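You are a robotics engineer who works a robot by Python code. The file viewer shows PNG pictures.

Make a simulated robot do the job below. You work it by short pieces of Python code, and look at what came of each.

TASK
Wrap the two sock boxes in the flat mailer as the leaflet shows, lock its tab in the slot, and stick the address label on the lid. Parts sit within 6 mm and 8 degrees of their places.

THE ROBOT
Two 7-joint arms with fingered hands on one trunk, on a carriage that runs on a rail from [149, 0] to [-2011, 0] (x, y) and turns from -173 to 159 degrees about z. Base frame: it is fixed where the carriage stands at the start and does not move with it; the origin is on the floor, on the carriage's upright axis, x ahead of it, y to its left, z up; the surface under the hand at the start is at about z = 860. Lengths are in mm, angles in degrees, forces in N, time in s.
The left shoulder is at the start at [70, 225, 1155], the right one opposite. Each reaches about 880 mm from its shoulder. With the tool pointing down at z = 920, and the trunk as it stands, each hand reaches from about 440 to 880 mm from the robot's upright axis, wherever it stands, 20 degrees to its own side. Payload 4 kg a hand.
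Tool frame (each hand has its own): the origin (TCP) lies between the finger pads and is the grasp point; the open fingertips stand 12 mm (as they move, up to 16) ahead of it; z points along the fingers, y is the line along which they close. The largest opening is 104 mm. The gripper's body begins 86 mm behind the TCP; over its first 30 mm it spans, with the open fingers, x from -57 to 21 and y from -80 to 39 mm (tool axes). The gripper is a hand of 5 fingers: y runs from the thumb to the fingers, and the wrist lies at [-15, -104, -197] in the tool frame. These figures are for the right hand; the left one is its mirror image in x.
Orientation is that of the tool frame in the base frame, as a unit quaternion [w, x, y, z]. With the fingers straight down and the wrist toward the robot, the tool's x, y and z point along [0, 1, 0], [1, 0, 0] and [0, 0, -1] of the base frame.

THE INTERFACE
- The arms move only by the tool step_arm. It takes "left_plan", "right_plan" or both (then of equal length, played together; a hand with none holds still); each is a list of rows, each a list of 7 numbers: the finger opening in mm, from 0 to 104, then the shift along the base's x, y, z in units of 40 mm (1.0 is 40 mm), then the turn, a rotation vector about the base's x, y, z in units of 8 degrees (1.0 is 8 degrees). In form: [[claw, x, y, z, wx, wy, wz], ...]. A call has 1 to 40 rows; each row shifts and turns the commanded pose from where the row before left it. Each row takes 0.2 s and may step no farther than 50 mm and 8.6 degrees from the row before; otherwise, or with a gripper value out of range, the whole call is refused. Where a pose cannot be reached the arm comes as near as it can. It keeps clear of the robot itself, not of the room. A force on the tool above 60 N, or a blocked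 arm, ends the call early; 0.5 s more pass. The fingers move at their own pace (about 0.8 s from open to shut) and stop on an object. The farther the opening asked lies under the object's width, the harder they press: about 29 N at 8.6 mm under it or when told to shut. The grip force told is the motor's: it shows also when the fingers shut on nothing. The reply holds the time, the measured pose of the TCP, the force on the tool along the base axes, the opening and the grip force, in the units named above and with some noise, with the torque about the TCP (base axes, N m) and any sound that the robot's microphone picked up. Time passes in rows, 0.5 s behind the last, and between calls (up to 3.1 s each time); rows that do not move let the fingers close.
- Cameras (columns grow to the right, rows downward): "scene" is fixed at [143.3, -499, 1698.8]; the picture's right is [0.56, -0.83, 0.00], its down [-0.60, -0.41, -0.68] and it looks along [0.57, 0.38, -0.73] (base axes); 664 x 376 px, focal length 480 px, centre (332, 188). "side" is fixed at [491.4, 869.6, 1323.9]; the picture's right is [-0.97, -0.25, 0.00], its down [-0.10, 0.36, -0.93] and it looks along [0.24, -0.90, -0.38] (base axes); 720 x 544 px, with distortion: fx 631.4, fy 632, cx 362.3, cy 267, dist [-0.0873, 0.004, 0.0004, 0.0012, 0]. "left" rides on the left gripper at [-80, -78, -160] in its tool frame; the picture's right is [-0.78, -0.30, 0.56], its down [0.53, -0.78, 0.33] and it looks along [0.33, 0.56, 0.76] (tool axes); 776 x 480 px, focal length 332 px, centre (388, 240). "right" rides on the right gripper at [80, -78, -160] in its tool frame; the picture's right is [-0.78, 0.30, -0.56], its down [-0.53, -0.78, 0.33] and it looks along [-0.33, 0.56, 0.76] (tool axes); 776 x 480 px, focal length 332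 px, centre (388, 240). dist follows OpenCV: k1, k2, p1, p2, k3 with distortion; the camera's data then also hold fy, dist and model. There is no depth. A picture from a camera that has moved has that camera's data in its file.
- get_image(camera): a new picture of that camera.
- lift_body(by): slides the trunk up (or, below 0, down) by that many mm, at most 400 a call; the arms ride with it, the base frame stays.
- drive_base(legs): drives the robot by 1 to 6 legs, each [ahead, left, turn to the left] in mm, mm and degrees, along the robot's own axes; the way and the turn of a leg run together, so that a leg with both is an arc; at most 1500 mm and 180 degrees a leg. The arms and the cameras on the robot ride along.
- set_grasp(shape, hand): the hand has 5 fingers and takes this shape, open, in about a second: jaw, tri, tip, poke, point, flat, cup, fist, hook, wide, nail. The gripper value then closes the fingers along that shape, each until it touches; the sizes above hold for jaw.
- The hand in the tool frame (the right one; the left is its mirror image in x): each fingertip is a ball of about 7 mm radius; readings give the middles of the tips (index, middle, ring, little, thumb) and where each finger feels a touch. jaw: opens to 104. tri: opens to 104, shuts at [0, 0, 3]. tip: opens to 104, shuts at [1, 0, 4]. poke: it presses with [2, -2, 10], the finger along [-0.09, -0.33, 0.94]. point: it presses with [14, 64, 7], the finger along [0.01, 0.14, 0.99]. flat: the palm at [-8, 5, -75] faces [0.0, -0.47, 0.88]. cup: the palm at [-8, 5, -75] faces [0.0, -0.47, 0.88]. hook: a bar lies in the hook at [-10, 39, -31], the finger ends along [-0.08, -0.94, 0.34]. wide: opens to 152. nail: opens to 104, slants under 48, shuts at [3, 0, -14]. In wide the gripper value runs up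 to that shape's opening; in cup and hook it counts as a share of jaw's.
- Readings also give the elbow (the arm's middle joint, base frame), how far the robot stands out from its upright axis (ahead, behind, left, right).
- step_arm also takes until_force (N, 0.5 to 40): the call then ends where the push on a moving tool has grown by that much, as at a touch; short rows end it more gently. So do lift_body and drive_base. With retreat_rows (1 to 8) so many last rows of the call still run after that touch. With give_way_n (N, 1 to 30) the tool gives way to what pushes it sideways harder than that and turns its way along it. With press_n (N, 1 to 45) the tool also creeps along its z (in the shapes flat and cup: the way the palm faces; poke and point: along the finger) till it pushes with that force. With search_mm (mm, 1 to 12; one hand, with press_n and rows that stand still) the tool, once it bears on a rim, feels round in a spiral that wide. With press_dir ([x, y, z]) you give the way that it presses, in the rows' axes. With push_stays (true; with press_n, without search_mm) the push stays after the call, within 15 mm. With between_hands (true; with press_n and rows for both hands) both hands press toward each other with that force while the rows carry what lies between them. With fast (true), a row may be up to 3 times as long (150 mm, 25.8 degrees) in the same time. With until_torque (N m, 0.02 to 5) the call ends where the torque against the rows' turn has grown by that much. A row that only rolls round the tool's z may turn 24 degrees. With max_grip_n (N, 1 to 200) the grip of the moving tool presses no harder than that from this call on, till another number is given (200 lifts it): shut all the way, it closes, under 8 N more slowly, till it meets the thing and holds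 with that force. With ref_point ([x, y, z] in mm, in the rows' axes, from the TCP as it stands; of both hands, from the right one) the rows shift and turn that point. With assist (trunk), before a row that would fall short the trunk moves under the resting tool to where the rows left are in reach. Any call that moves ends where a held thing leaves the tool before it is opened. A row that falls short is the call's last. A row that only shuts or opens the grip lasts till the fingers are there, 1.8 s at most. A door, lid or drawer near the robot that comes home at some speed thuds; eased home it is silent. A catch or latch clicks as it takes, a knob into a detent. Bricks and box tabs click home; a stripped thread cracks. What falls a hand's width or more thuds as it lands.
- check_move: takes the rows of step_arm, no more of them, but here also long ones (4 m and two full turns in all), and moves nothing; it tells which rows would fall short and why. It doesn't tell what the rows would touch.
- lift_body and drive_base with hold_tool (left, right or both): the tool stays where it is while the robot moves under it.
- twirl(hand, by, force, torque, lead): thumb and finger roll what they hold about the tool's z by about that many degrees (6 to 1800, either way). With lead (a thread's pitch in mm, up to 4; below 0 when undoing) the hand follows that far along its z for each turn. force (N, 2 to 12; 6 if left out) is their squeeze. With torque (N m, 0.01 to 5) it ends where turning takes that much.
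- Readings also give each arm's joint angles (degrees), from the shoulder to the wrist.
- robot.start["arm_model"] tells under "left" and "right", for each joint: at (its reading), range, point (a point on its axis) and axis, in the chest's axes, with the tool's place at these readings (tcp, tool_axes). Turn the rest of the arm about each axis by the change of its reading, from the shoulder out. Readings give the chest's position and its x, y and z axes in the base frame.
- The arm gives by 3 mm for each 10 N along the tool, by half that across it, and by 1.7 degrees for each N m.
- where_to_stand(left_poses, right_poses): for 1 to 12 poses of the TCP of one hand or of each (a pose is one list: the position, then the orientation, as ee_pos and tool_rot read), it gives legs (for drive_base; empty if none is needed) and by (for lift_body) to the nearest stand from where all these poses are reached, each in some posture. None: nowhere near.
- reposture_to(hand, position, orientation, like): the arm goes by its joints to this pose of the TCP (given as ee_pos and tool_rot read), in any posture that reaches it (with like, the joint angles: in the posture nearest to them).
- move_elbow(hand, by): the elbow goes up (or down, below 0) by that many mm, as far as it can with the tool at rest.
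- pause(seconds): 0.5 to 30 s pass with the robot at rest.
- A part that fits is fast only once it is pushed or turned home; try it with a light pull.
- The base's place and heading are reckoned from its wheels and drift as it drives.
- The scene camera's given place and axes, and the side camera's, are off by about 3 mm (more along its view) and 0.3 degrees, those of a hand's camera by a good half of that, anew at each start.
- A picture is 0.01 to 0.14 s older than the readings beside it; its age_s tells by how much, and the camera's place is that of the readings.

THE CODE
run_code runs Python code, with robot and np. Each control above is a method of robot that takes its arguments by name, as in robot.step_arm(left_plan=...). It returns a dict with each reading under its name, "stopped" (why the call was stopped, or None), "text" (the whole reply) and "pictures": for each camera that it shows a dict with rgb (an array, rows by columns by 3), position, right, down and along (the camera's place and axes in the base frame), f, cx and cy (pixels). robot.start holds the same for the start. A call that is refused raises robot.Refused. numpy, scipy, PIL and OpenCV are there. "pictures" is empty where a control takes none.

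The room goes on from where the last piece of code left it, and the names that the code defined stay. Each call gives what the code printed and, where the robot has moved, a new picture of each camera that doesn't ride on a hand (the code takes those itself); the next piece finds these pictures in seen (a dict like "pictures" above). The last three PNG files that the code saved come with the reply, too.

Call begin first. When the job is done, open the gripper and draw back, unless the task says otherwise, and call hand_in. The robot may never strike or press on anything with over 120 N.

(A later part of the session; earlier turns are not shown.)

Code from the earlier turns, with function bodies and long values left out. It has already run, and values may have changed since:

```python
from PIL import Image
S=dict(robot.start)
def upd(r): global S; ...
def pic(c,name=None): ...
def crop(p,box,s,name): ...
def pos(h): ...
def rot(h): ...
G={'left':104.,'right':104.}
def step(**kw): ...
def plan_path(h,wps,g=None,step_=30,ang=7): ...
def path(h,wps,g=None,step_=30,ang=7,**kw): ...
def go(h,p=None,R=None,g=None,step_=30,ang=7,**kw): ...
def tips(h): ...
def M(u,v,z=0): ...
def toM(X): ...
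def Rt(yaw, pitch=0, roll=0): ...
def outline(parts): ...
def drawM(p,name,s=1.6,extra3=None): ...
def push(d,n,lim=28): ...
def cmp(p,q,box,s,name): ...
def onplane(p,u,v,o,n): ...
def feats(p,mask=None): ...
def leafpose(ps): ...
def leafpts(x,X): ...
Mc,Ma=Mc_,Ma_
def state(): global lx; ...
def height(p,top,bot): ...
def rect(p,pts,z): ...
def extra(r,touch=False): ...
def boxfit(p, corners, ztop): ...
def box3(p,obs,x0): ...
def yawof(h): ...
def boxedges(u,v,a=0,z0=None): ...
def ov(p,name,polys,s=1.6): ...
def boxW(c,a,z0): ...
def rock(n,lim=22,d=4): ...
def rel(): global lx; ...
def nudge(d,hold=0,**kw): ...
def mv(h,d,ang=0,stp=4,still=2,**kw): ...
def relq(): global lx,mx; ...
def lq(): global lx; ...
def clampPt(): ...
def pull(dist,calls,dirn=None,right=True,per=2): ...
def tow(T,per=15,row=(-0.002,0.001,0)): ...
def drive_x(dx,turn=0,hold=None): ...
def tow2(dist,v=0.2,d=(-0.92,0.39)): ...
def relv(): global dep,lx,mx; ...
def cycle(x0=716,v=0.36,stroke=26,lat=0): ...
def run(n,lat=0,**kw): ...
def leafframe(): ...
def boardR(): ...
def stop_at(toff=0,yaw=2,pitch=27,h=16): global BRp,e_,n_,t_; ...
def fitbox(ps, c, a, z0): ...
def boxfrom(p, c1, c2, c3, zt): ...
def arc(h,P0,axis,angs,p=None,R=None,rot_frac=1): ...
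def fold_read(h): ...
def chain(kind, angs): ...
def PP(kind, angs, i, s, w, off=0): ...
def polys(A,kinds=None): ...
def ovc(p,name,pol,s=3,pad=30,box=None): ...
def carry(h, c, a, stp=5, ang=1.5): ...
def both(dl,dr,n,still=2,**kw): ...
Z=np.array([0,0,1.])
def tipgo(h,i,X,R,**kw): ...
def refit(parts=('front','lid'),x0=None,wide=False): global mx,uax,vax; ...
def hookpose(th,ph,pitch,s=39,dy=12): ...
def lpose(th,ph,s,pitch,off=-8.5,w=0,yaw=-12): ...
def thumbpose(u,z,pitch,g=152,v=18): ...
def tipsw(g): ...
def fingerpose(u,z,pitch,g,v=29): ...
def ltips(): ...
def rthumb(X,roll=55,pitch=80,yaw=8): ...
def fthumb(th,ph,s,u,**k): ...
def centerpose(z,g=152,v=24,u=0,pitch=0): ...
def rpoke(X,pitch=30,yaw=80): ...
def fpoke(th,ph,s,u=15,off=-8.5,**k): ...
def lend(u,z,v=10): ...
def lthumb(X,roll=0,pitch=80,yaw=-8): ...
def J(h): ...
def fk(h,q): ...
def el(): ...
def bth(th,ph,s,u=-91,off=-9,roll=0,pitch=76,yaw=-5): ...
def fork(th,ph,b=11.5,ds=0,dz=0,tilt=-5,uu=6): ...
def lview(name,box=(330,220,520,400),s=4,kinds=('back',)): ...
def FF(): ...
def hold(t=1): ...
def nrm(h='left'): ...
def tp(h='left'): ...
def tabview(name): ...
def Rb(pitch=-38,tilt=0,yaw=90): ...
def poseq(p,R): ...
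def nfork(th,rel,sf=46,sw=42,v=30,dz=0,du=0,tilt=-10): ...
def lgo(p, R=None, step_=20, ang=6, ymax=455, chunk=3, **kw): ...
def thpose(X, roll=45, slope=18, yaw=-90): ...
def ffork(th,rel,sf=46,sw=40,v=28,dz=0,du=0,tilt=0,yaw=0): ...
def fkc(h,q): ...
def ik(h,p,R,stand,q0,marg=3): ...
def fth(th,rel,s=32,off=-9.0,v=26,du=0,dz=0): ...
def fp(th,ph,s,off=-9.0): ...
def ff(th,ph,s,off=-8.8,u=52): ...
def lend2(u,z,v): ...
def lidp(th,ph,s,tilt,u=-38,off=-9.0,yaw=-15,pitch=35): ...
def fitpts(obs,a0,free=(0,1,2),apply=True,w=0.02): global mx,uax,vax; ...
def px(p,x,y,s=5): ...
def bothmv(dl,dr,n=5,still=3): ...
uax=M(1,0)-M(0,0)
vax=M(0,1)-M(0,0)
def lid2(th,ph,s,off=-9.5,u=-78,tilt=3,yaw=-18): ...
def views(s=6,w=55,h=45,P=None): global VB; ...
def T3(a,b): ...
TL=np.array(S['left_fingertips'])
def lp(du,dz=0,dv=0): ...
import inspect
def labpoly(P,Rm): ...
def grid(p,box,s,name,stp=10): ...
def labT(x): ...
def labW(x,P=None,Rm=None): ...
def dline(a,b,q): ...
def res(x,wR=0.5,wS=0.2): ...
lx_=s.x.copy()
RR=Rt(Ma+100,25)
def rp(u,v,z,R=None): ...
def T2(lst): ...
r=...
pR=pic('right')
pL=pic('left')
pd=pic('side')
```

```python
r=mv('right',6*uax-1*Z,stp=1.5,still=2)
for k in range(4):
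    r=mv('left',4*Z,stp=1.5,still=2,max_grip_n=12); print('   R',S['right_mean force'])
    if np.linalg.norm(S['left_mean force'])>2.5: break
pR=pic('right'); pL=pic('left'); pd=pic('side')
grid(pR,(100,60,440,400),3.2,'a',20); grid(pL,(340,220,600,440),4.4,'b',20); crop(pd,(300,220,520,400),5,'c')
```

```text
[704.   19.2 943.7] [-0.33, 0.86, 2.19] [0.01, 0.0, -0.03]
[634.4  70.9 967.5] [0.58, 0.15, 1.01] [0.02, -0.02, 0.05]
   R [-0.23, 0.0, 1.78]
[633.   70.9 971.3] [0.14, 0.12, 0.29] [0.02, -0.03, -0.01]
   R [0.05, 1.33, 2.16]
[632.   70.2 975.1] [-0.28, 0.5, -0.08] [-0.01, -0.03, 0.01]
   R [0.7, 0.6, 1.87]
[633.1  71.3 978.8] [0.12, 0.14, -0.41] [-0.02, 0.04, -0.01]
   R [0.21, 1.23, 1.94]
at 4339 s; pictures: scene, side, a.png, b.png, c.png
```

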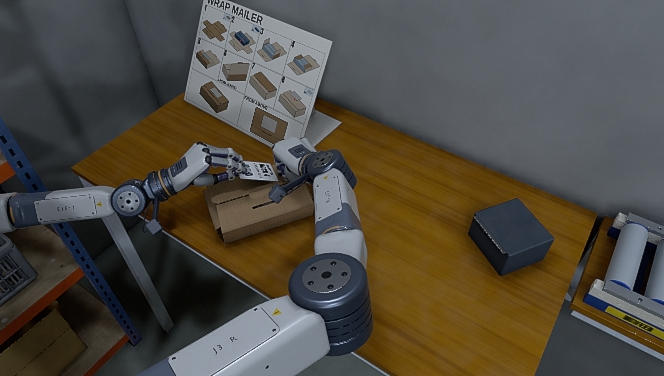

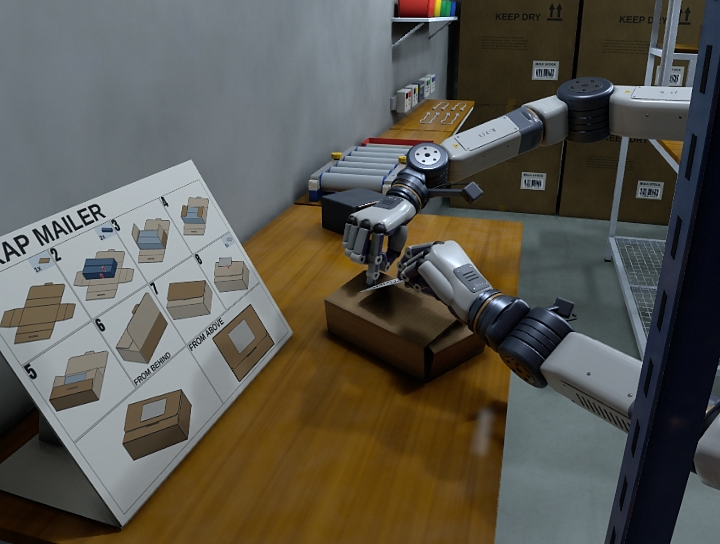

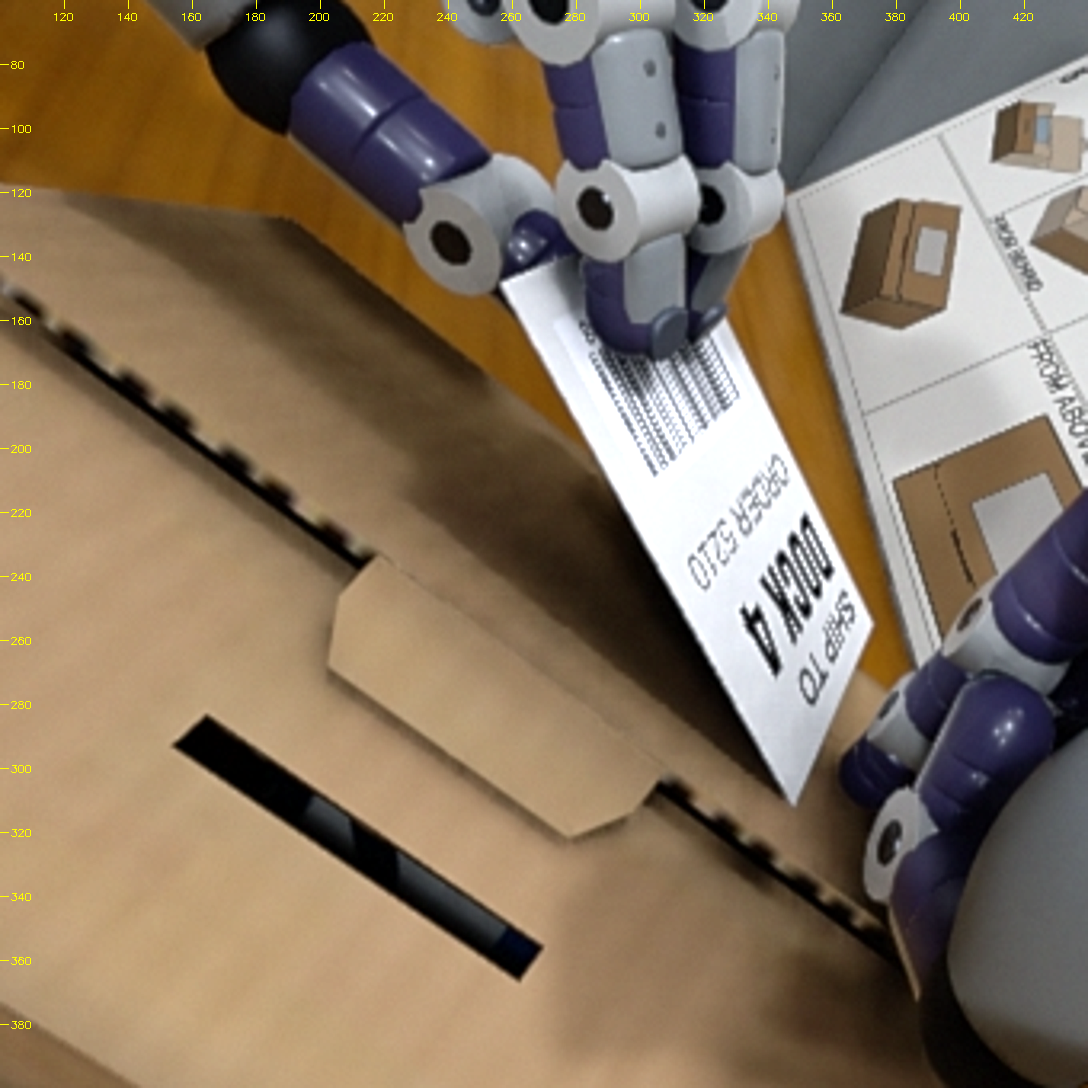

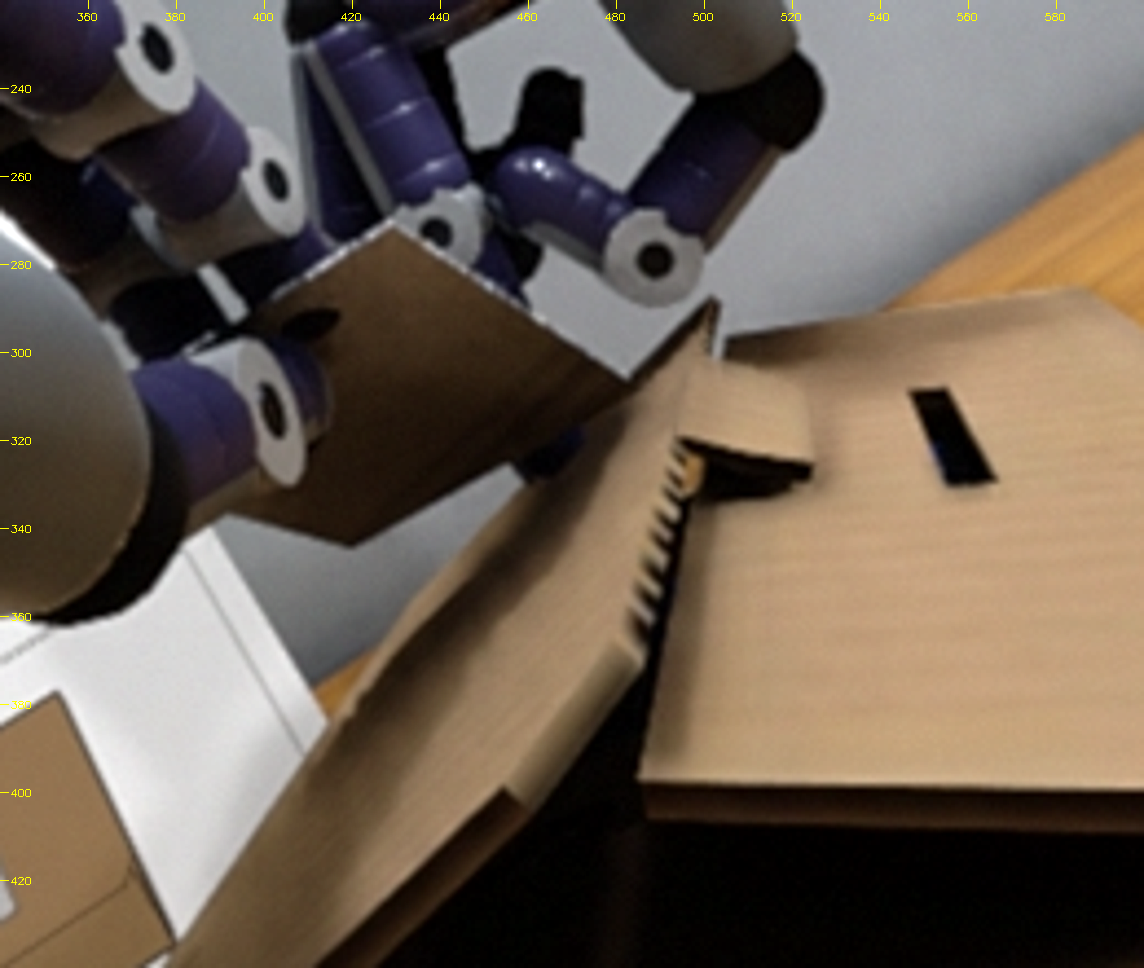

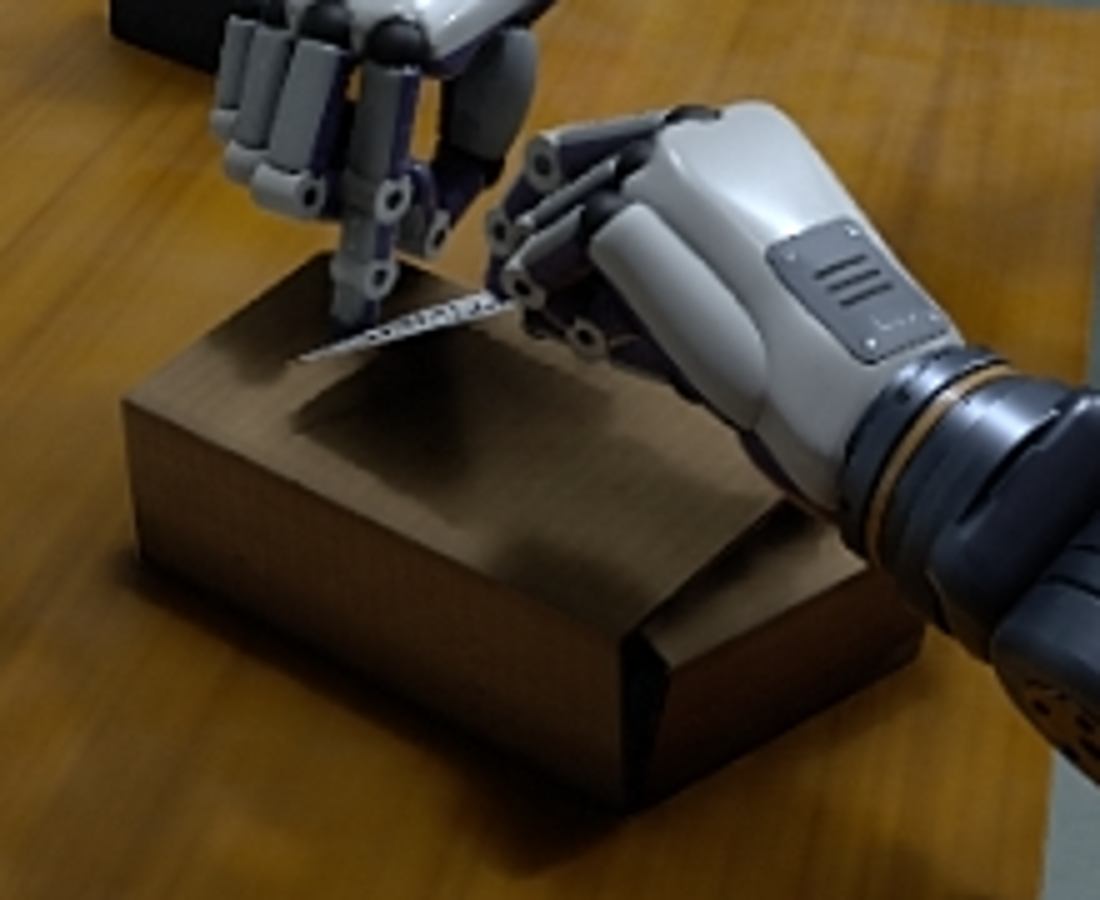

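```python
lgo([(pos('left')+40*Z,rot('left')),(M(-75,-10,1075),Rt(Ma,65))],step_=12,max_grip_n=12)
tp('right')
for (u,v,z) in [(58,22,952),(58,32,962),(58,44,972),(58,56,982)]:
    go('right',M(u,v,z)-RR@np.array([1.7,2.5,3.0]),RR,step_=4); hold(0.5)
pR=pic('right','a'); pL=pic('left','b'); pd=pic('side'); crop(pd,(280,180,520,400),4.5,'c')
```

```text
elbow 458.1 -> [203.7, 440.8, 1004.3]
elbows [204.7, 453.5, 1016.1] [394.2, -324.1, 1165.2] JL [53.3, 35.8, -65.5, 109.8, -33.6, -23.5, 91.9] JR [88.0, 32.4, -106.6, 61.6, -20.8, 30.1, 106.3]
[[58.4, 15.3, 939.9], [74.6, -9.4, 983.9], [91.4, -13.3, 989.6], [104.8, -15.9, 993.6], [59.8, -8.9, 978.4]] 0.0 0.1
FL [-0.16, -0.19, 0.18] FR [0.26, 0.45, 0.3] touch [True, True, False, False, True]
FL [0.07, -0.02, 0.03] FR [0.34, -0.22, 0.55] touch [True, True, False, False, True]
FL [-0.25, -0.27, -0.11] FR [-0.36, -0.19, -0.2] touch [True, True, False, False, True]
FL [-0.27, 0.15, -0.32] FR [-0.06, -0.21, -0.25] touch [True, True, False, False, True]
at 4352 s; pictures: scene, side, a.png, b.png, c.png
```

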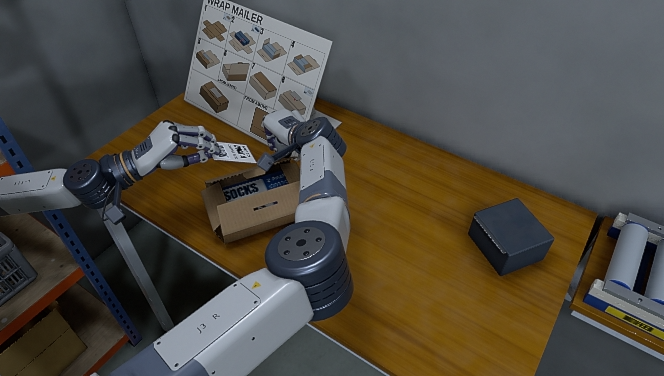

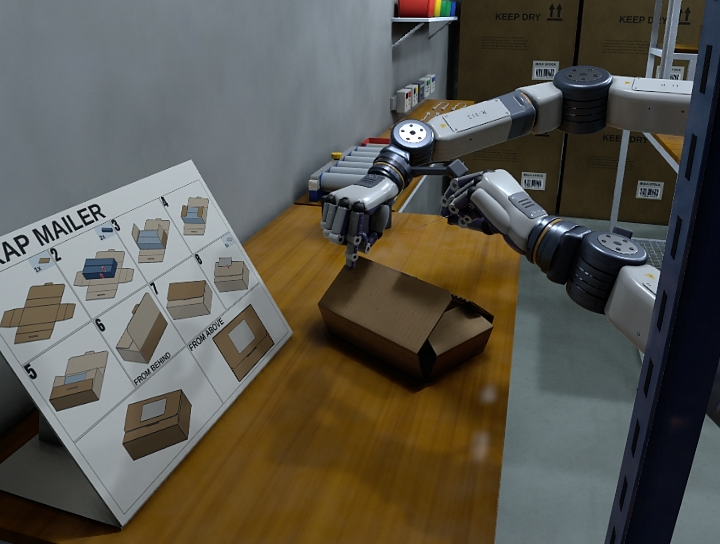

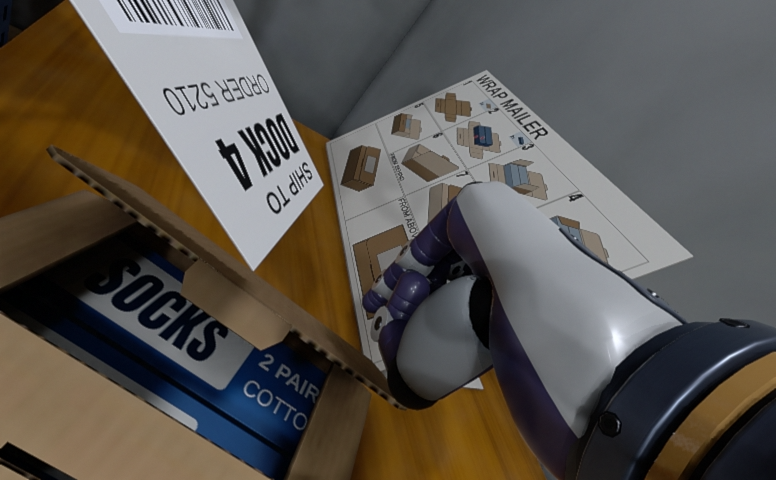

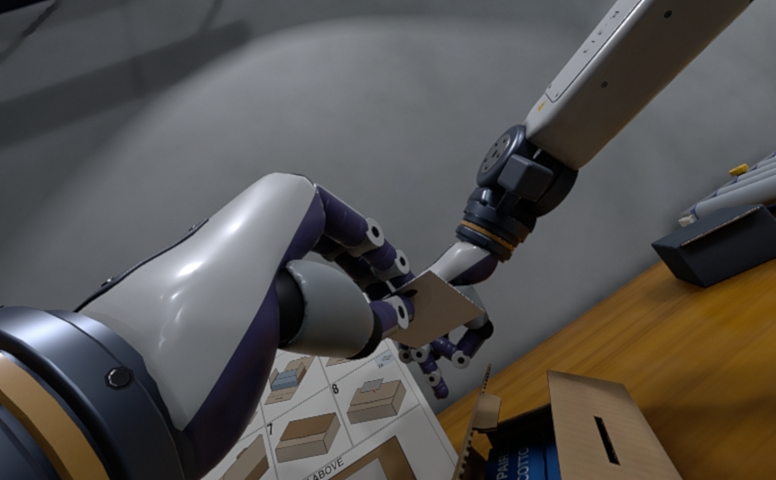

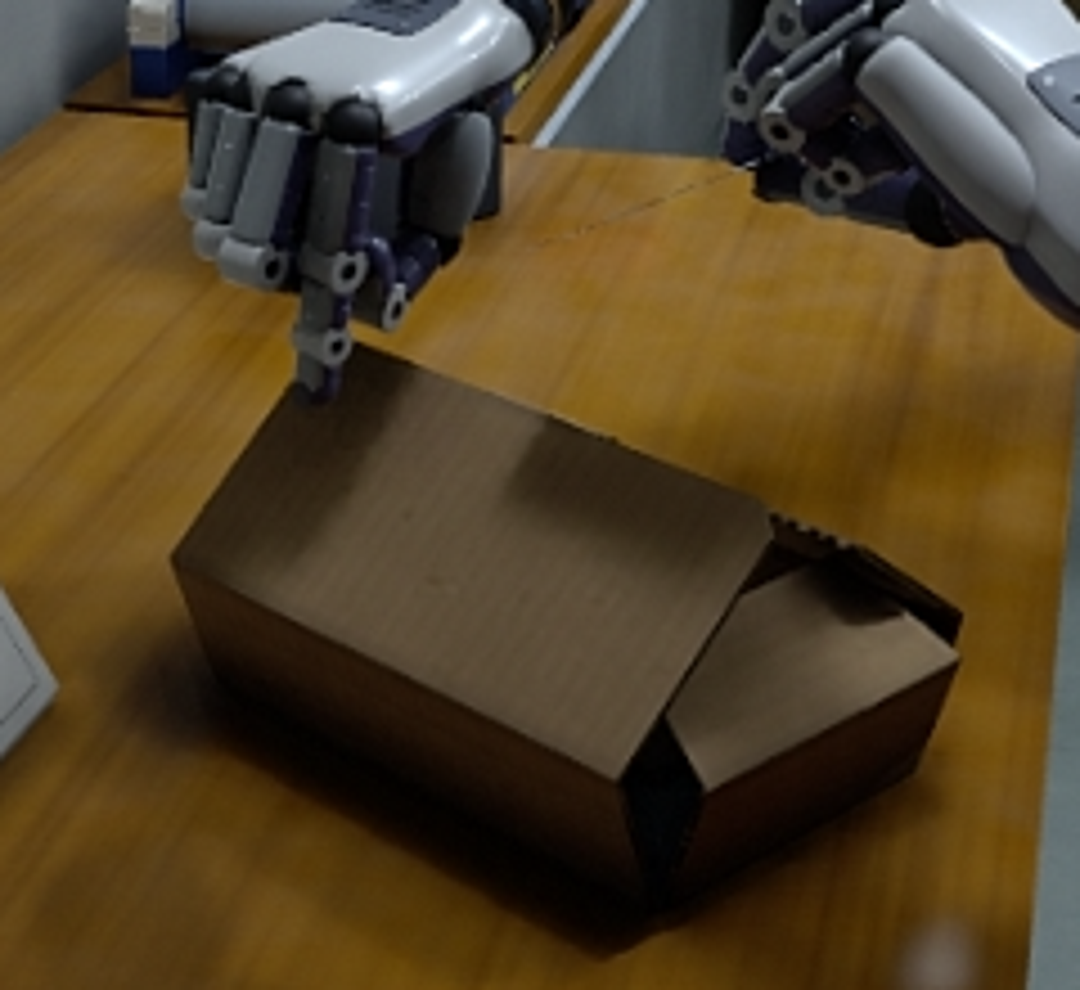

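```python
A={'N':[72,88],'F':[75,88],'front':[76,78],'back':[72,74,66]}
ovc(pR,'a',polys(A),s=2.6,box=(0,100,460,480)); ovc(pL,'b',polys(A),s=4,box=(430,330,700,480)); ovc(pd,'c',polys(A),s=5,box=(300,230,520,400))
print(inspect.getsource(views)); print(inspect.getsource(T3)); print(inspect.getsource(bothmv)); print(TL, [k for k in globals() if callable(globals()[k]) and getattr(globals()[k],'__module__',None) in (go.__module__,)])
```

```text
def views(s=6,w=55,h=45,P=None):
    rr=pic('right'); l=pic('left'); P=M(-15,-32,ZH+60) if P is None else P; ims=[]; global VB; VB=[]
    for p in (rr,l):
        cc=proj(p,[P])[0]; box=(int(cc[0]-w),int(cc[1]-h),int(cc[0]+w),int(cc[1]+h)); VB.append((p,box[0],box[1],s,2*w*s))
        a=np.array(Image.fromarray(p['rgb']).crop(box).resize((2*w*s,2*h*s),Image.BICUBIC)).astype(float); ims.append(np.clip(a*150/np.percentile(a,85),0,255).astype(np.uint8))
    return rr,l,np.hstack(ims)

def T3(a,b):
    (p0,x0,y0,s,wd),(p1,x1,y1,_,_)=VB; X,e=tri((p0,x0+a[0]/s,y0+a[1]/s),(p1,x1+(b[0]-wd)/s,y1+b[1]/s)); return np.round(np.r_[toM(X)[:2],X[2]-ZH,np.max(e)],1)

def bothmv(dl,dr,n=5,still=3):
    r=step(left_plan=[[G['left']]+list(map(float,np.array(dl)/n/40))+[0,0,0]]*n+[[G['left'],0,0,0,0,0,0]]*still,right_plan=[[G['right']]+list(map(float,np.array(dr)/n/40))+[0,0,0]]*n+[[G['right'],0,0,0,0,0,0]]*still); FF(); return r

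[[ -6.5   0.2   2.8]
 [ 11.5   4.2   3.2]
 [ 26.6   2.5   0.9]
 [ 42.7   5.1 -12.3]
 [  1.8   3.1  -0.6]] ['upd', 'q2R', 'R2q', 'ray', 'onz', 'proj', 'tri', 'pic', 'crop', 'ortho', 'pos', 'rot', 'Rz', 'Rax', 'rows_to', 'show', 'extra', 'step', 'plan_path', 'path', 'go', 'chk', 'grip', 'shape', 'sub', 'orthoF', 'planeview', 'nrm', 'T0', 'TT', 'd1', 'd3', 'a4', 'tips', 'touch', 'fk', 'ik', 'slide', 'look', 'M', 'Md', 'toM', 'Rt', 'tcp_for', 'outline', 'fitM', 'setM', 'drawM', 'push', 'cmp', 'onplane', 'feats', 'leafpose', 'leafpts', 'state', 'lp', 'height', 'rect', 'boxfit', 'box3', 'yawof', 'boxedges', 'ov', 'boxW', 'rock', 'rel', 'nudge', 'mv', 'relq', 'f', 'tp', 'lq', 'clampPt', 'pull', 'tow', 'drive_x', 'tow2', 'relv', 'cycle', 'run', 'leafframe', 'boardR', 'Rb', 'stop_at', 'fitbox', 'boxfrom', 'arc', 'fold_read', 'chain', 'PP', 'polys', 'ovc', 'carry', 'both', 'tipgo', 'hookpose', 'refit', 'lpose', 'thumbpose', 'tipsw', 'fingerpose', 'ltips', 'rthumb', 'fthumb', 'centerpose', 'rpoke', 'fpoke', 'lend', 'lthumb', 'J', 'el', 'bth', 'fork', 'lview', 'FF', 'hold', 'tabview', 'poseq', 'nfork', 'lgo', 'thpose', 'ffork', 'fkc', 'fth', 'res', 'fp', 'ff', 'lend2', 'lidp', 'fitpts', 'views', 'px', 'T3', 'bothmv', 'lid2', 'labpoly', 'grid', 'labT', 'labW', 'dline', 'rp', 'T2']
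at 4352 s; pictures: a.png, b.png, c.png
```

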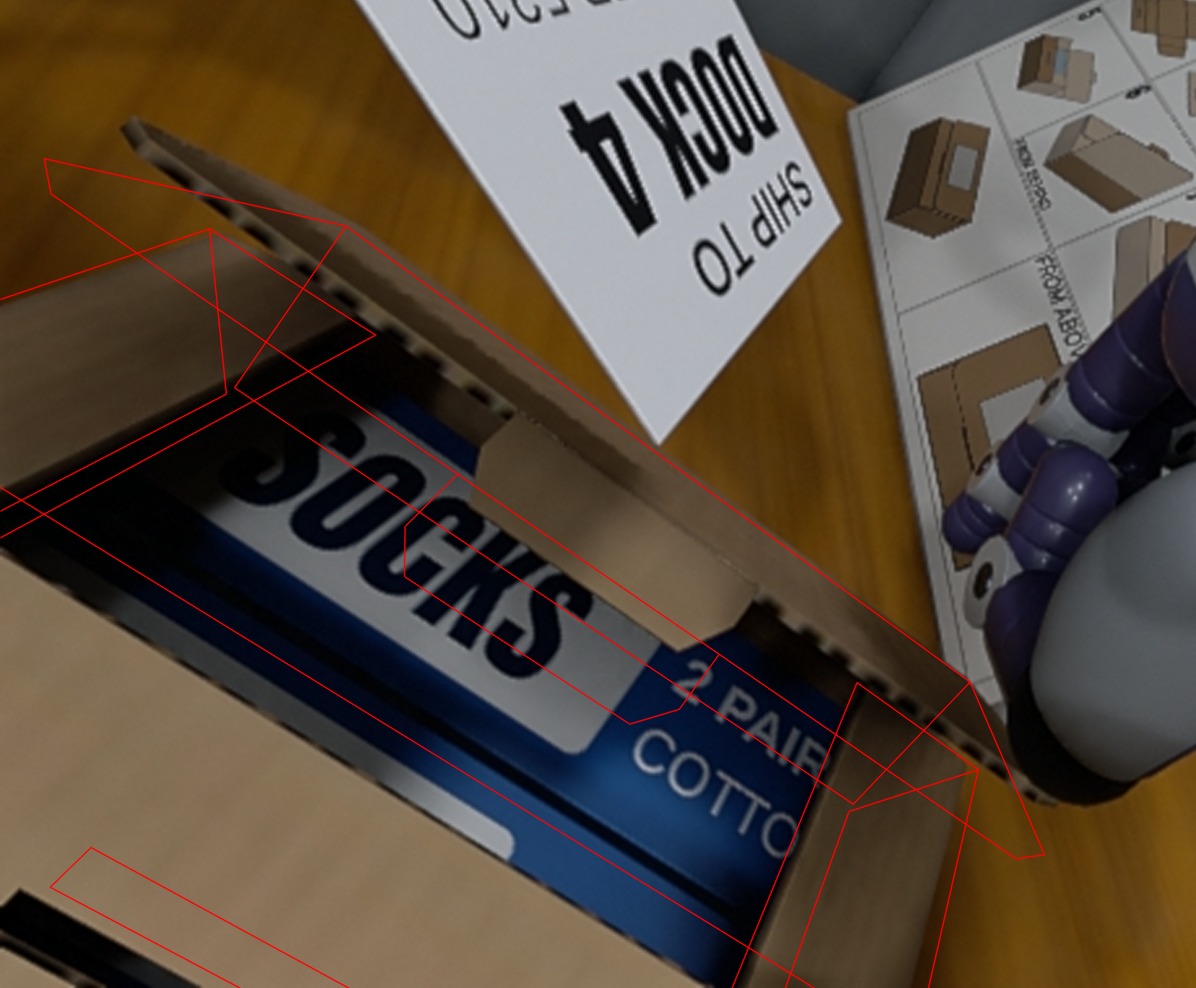

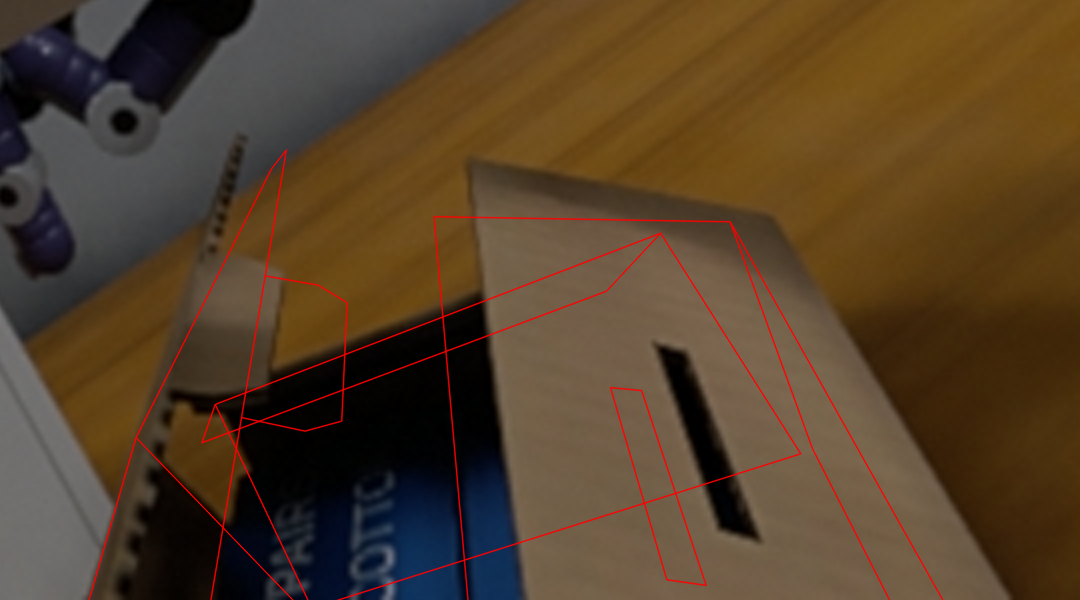

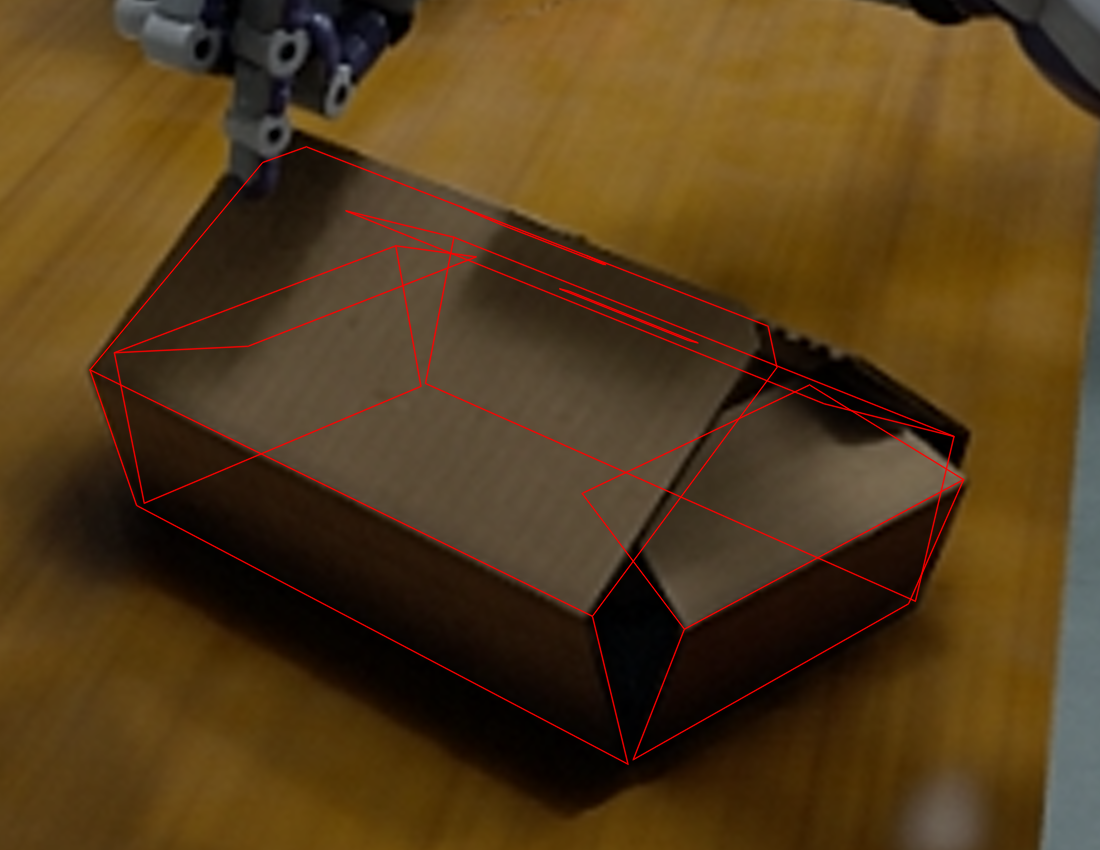

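```python
A={'N':[72,85],'F':[73,85],'front':[70,72],'back':[71,69,70]}
TPK=np.array([1.7,2.5,3.0])
lgo(M(-95,5,1075),Rt(Ma+8,65),step_=12,max_grip_n=12)
def uvz(X): return np.round(np.r_[toM(X)[:2],X[2]],1)
def camp(h): return pos(h)+rot(h)@np.array([80 if h=='right' else -80,-78,-160.])
def Fuv(h='right'):
    F=np.array(S[h+'_mean force']); return np.round([F@uax,F@vax,F[2]],2)
print(uvz(camp('right')),[uvz(x) for x in labW(lx_)])
def rgo(u,v,z,R=None,stp=3,still=2,**kw):
    p,R=rp(u,v,z,R); rows=plan_path('right',[(p,R)],None,stp,4)+[[G['right'],0,0,0,0,0,0]]*still
    r=step(right_plan=rows[:40],**kw); print(uvz(tips('right')[0]),'F',Fuv(),r['stopped']); return r
for v,z in [(56,952),(55,942),(55,934),(56,928)]: rgo(58,v,z)
def look3(Ag=None,bR=(0,100,460,480),bL=(400,280,720,480)):
    global pR,pL,pd
    pR=pic('right'); pL=pic('left'); pd=pic('side'); P=polys(Ag) if Ag else []
    ovc(pR,'a',P,s=2.4,box=bR); ovc(pL,'b',P,s=3.4,box=bL); ovc(pd,'c',P,s=4.5,box=(290,230,520,400))
look3({'N':[75,90],'F':[75,90],'front':[70,72],'back':[75,93,70]})
```

```text
elbow 460.9 -> [173.4, 432.8, 962.9]
elbows [173.4, 432.8, 962.9] [404.8, -282.3, 1187.5] JL [40.1, 32.1, -51.4, 115.4, -22.7, -28.6, 68.7] JR [92.2, 25.2, -108.2, 53.9, -21.0, 33.2, 111.3]
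[   3.8  -96.1 1096.9] [array([-102.1,  -28.1, 1081.4]), array([-112.1,   31. , 1080.3]), array([ -33.1,   43.6, 1039.1]), array([ -23.1,  -15.6, 1040.2])]
[ 59.5  54.6 951.2] F [0.1 0.1 1.1] None
[ 57.8  53.7 942.3] F [ 0.1 -0.1  1.9] None
[ 57.9  53.4 934.9] F [-0.3  0.5  3.5] None
[ 58.   55.2 930.9] F [-0.3 -0.5  6.6] None
at 4361 s; pictures: scene, side, a.png, b.png, c.png
```

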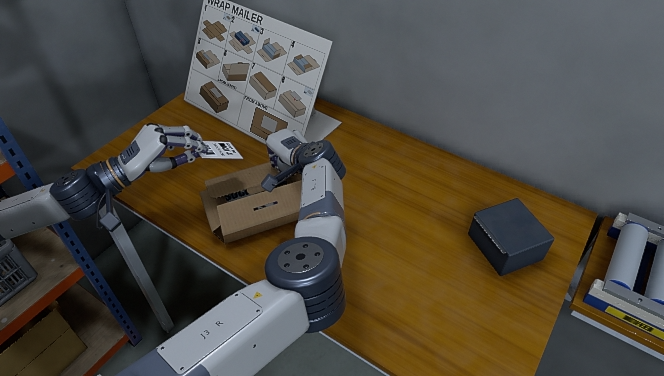

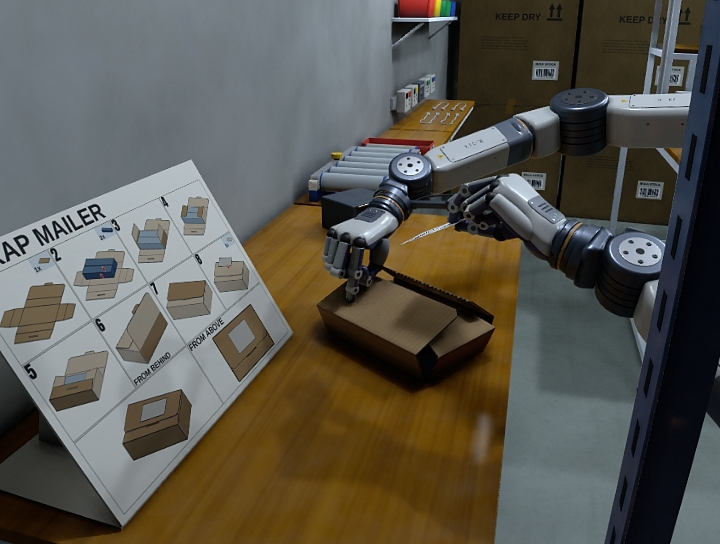

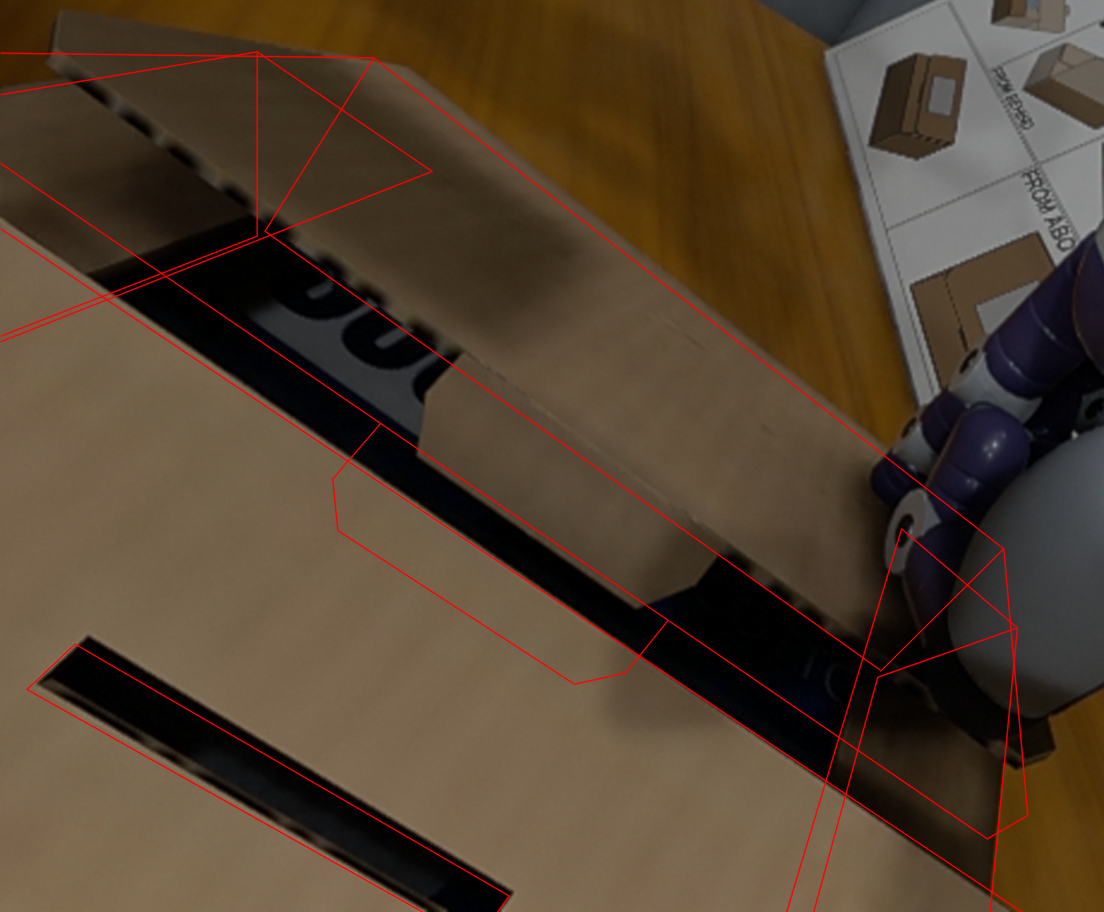

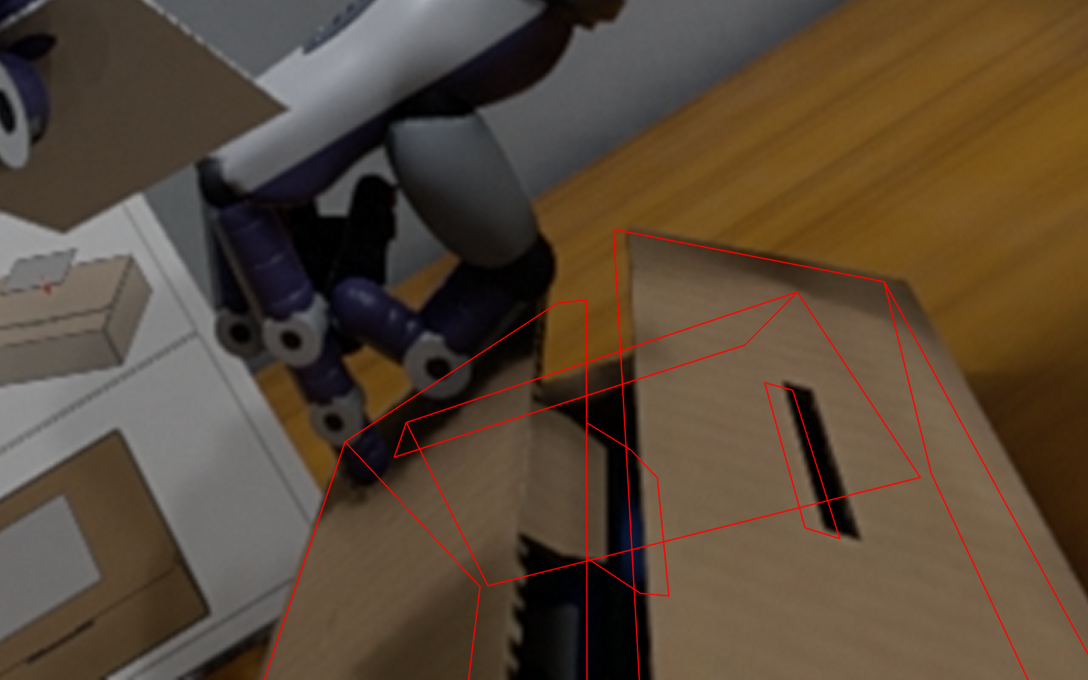

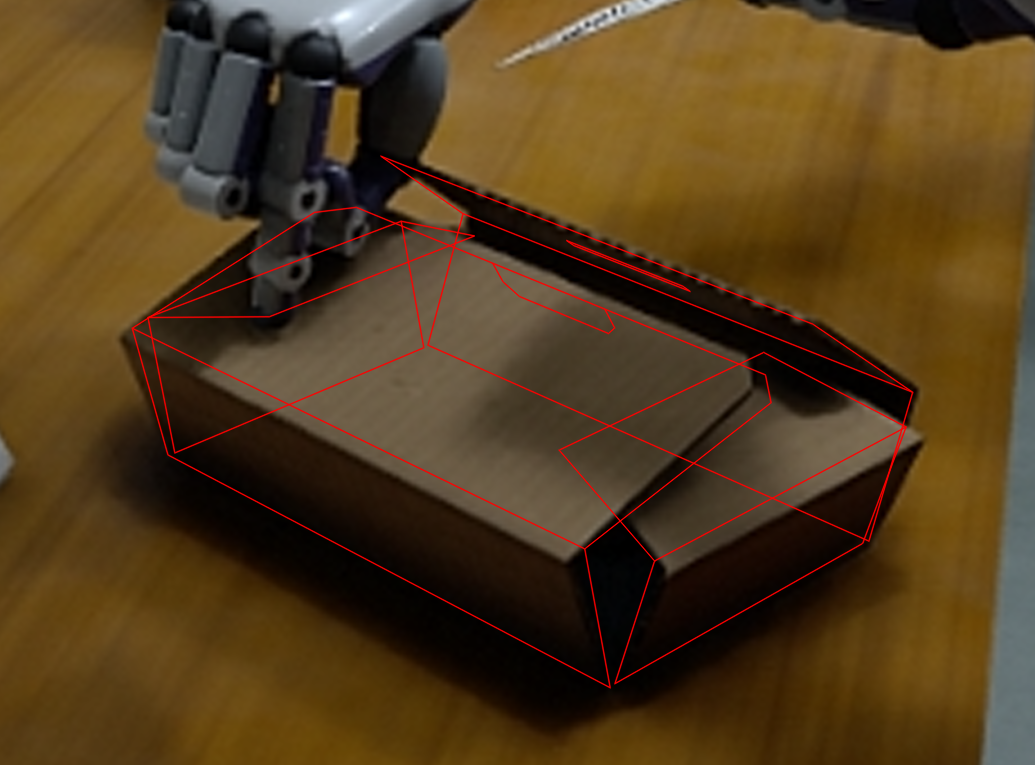

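```python
for v,z in [(64,929),(72,926),(78,922),(83,918)]: 
    rgo(58,v,z,stp=2)
    if S['right_mean force'][2]>9: break
look3({'N':[68,98],'F':[70,98],'front':[69,72],'back':[48,108,70]})
```

```text
[ 59.3  62.9 928.2] F [-0.6 -1.   6.3] None
[ 56.6  70.  924.9] F [ 0.3 -0.4  5.4] None
[ 58.   75.1 921.5] F [ 0.6 -0.6  7.5] None
[ 59.1  83.2 915.2] F [ 0.8 -0.   4.6] None
at 4367 s; pictures: scene, side, a.png, b.png, c.png
```

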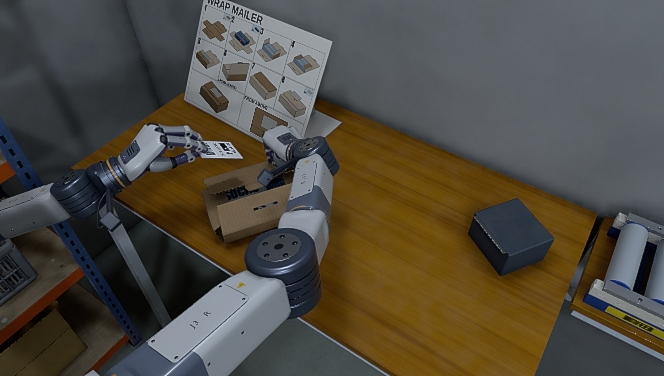

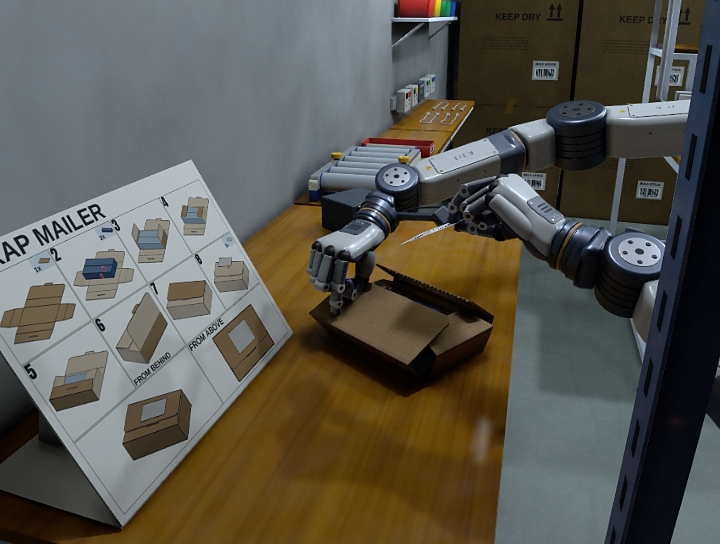

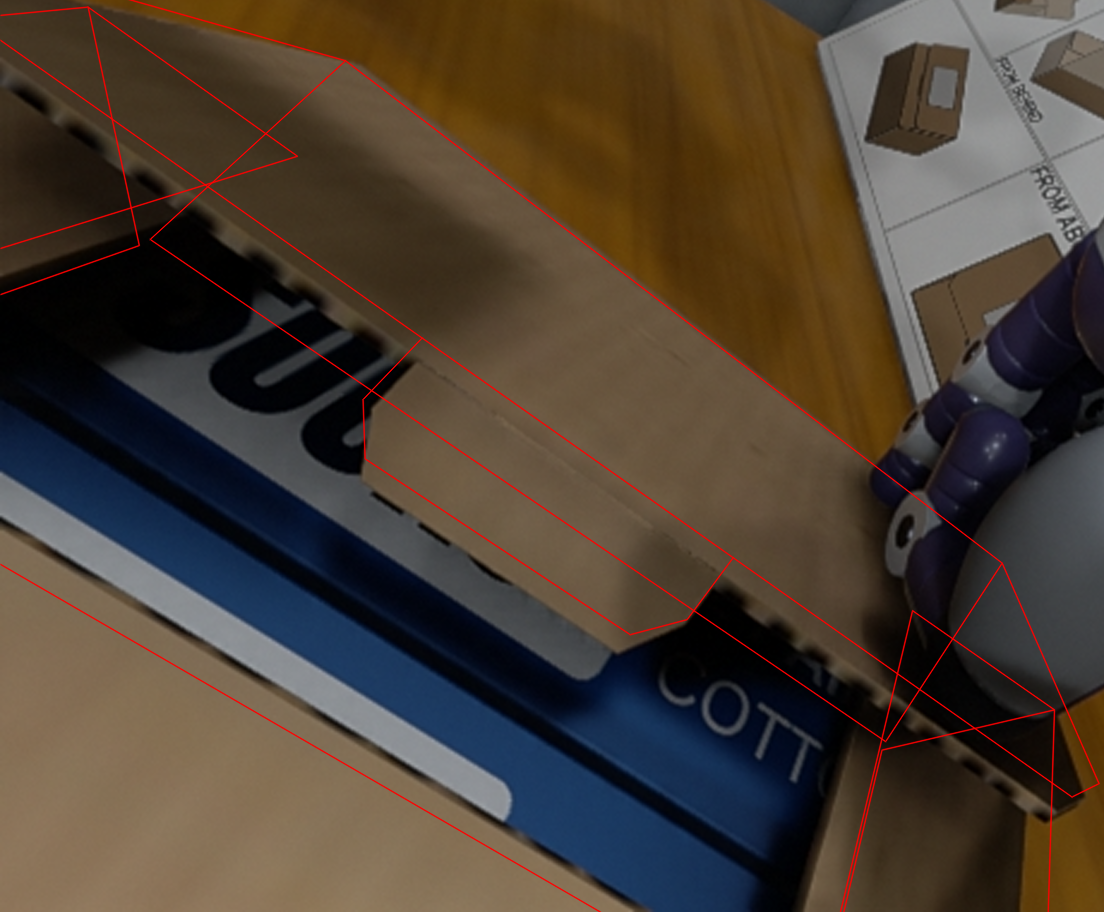

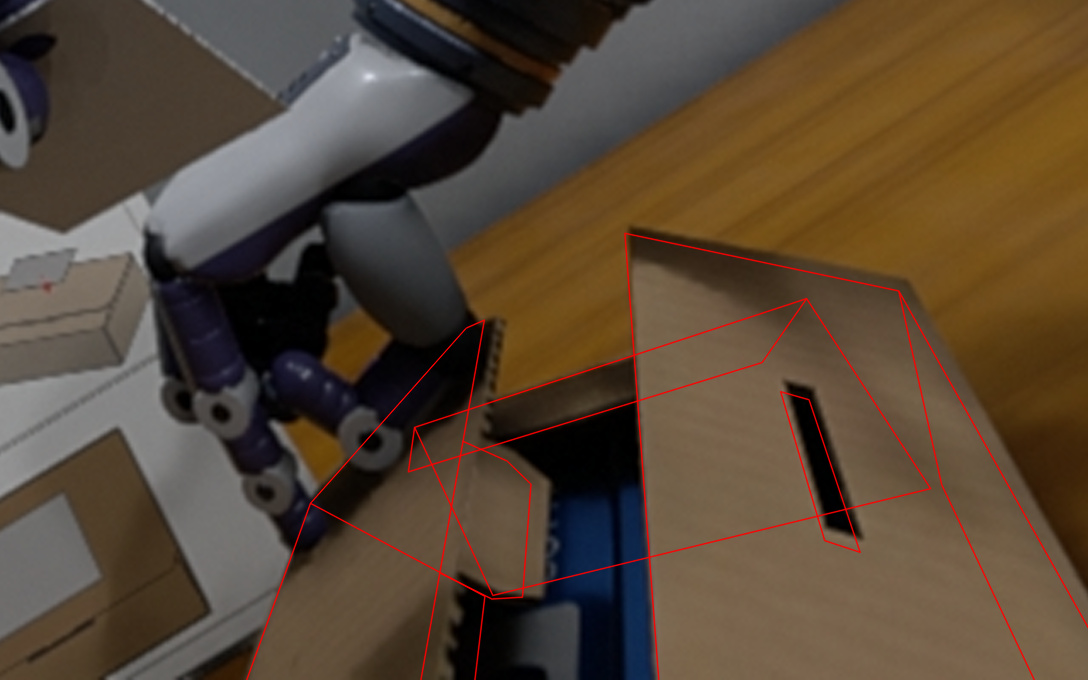

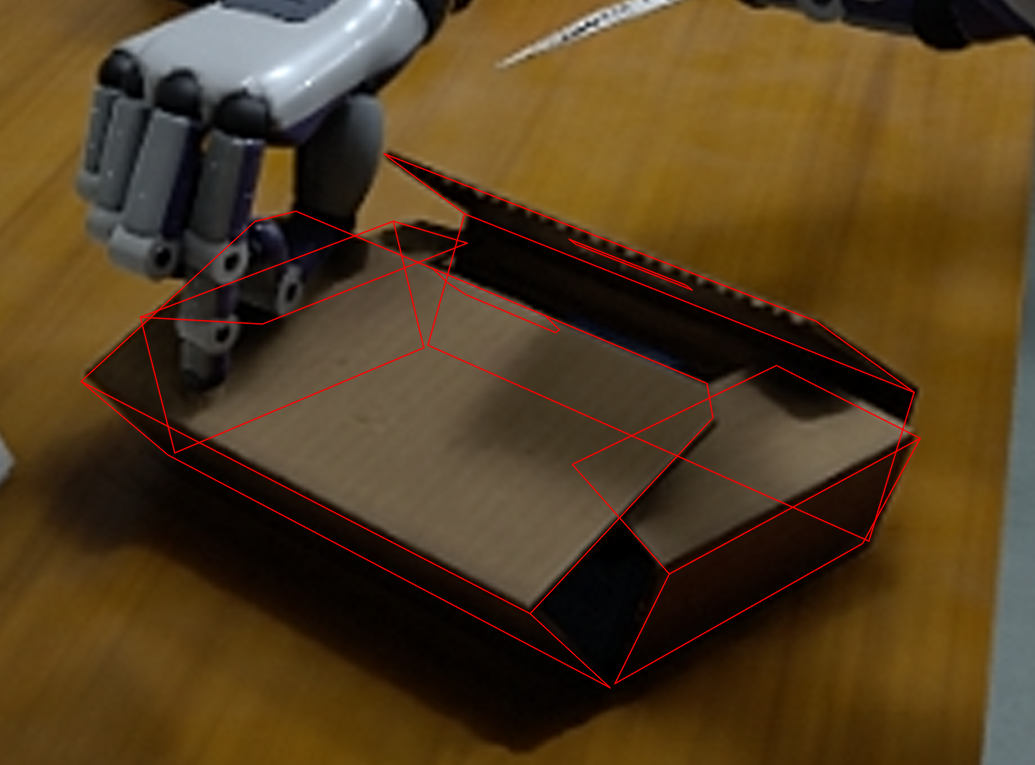

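```python
for v,z in [(76,928),(68,942),(60,975)]: rgo(58,v,z,stp=4)
look3({'N':[72,88],'F':[73,88],'front':[69,72],'back':[68,88,70]})
```

```text
[ 57.3  71.1 926. ] F [0.6 1.6 3.3] None
[ 54.8  65.1 939.3] F [0.2 0.2 0.4] None
[ 57.   56.7 973.3] F [ 0.3 -0.3  0.2] None
at 4373 s; pictures: scene, side, a.png, b.png, c.png
```

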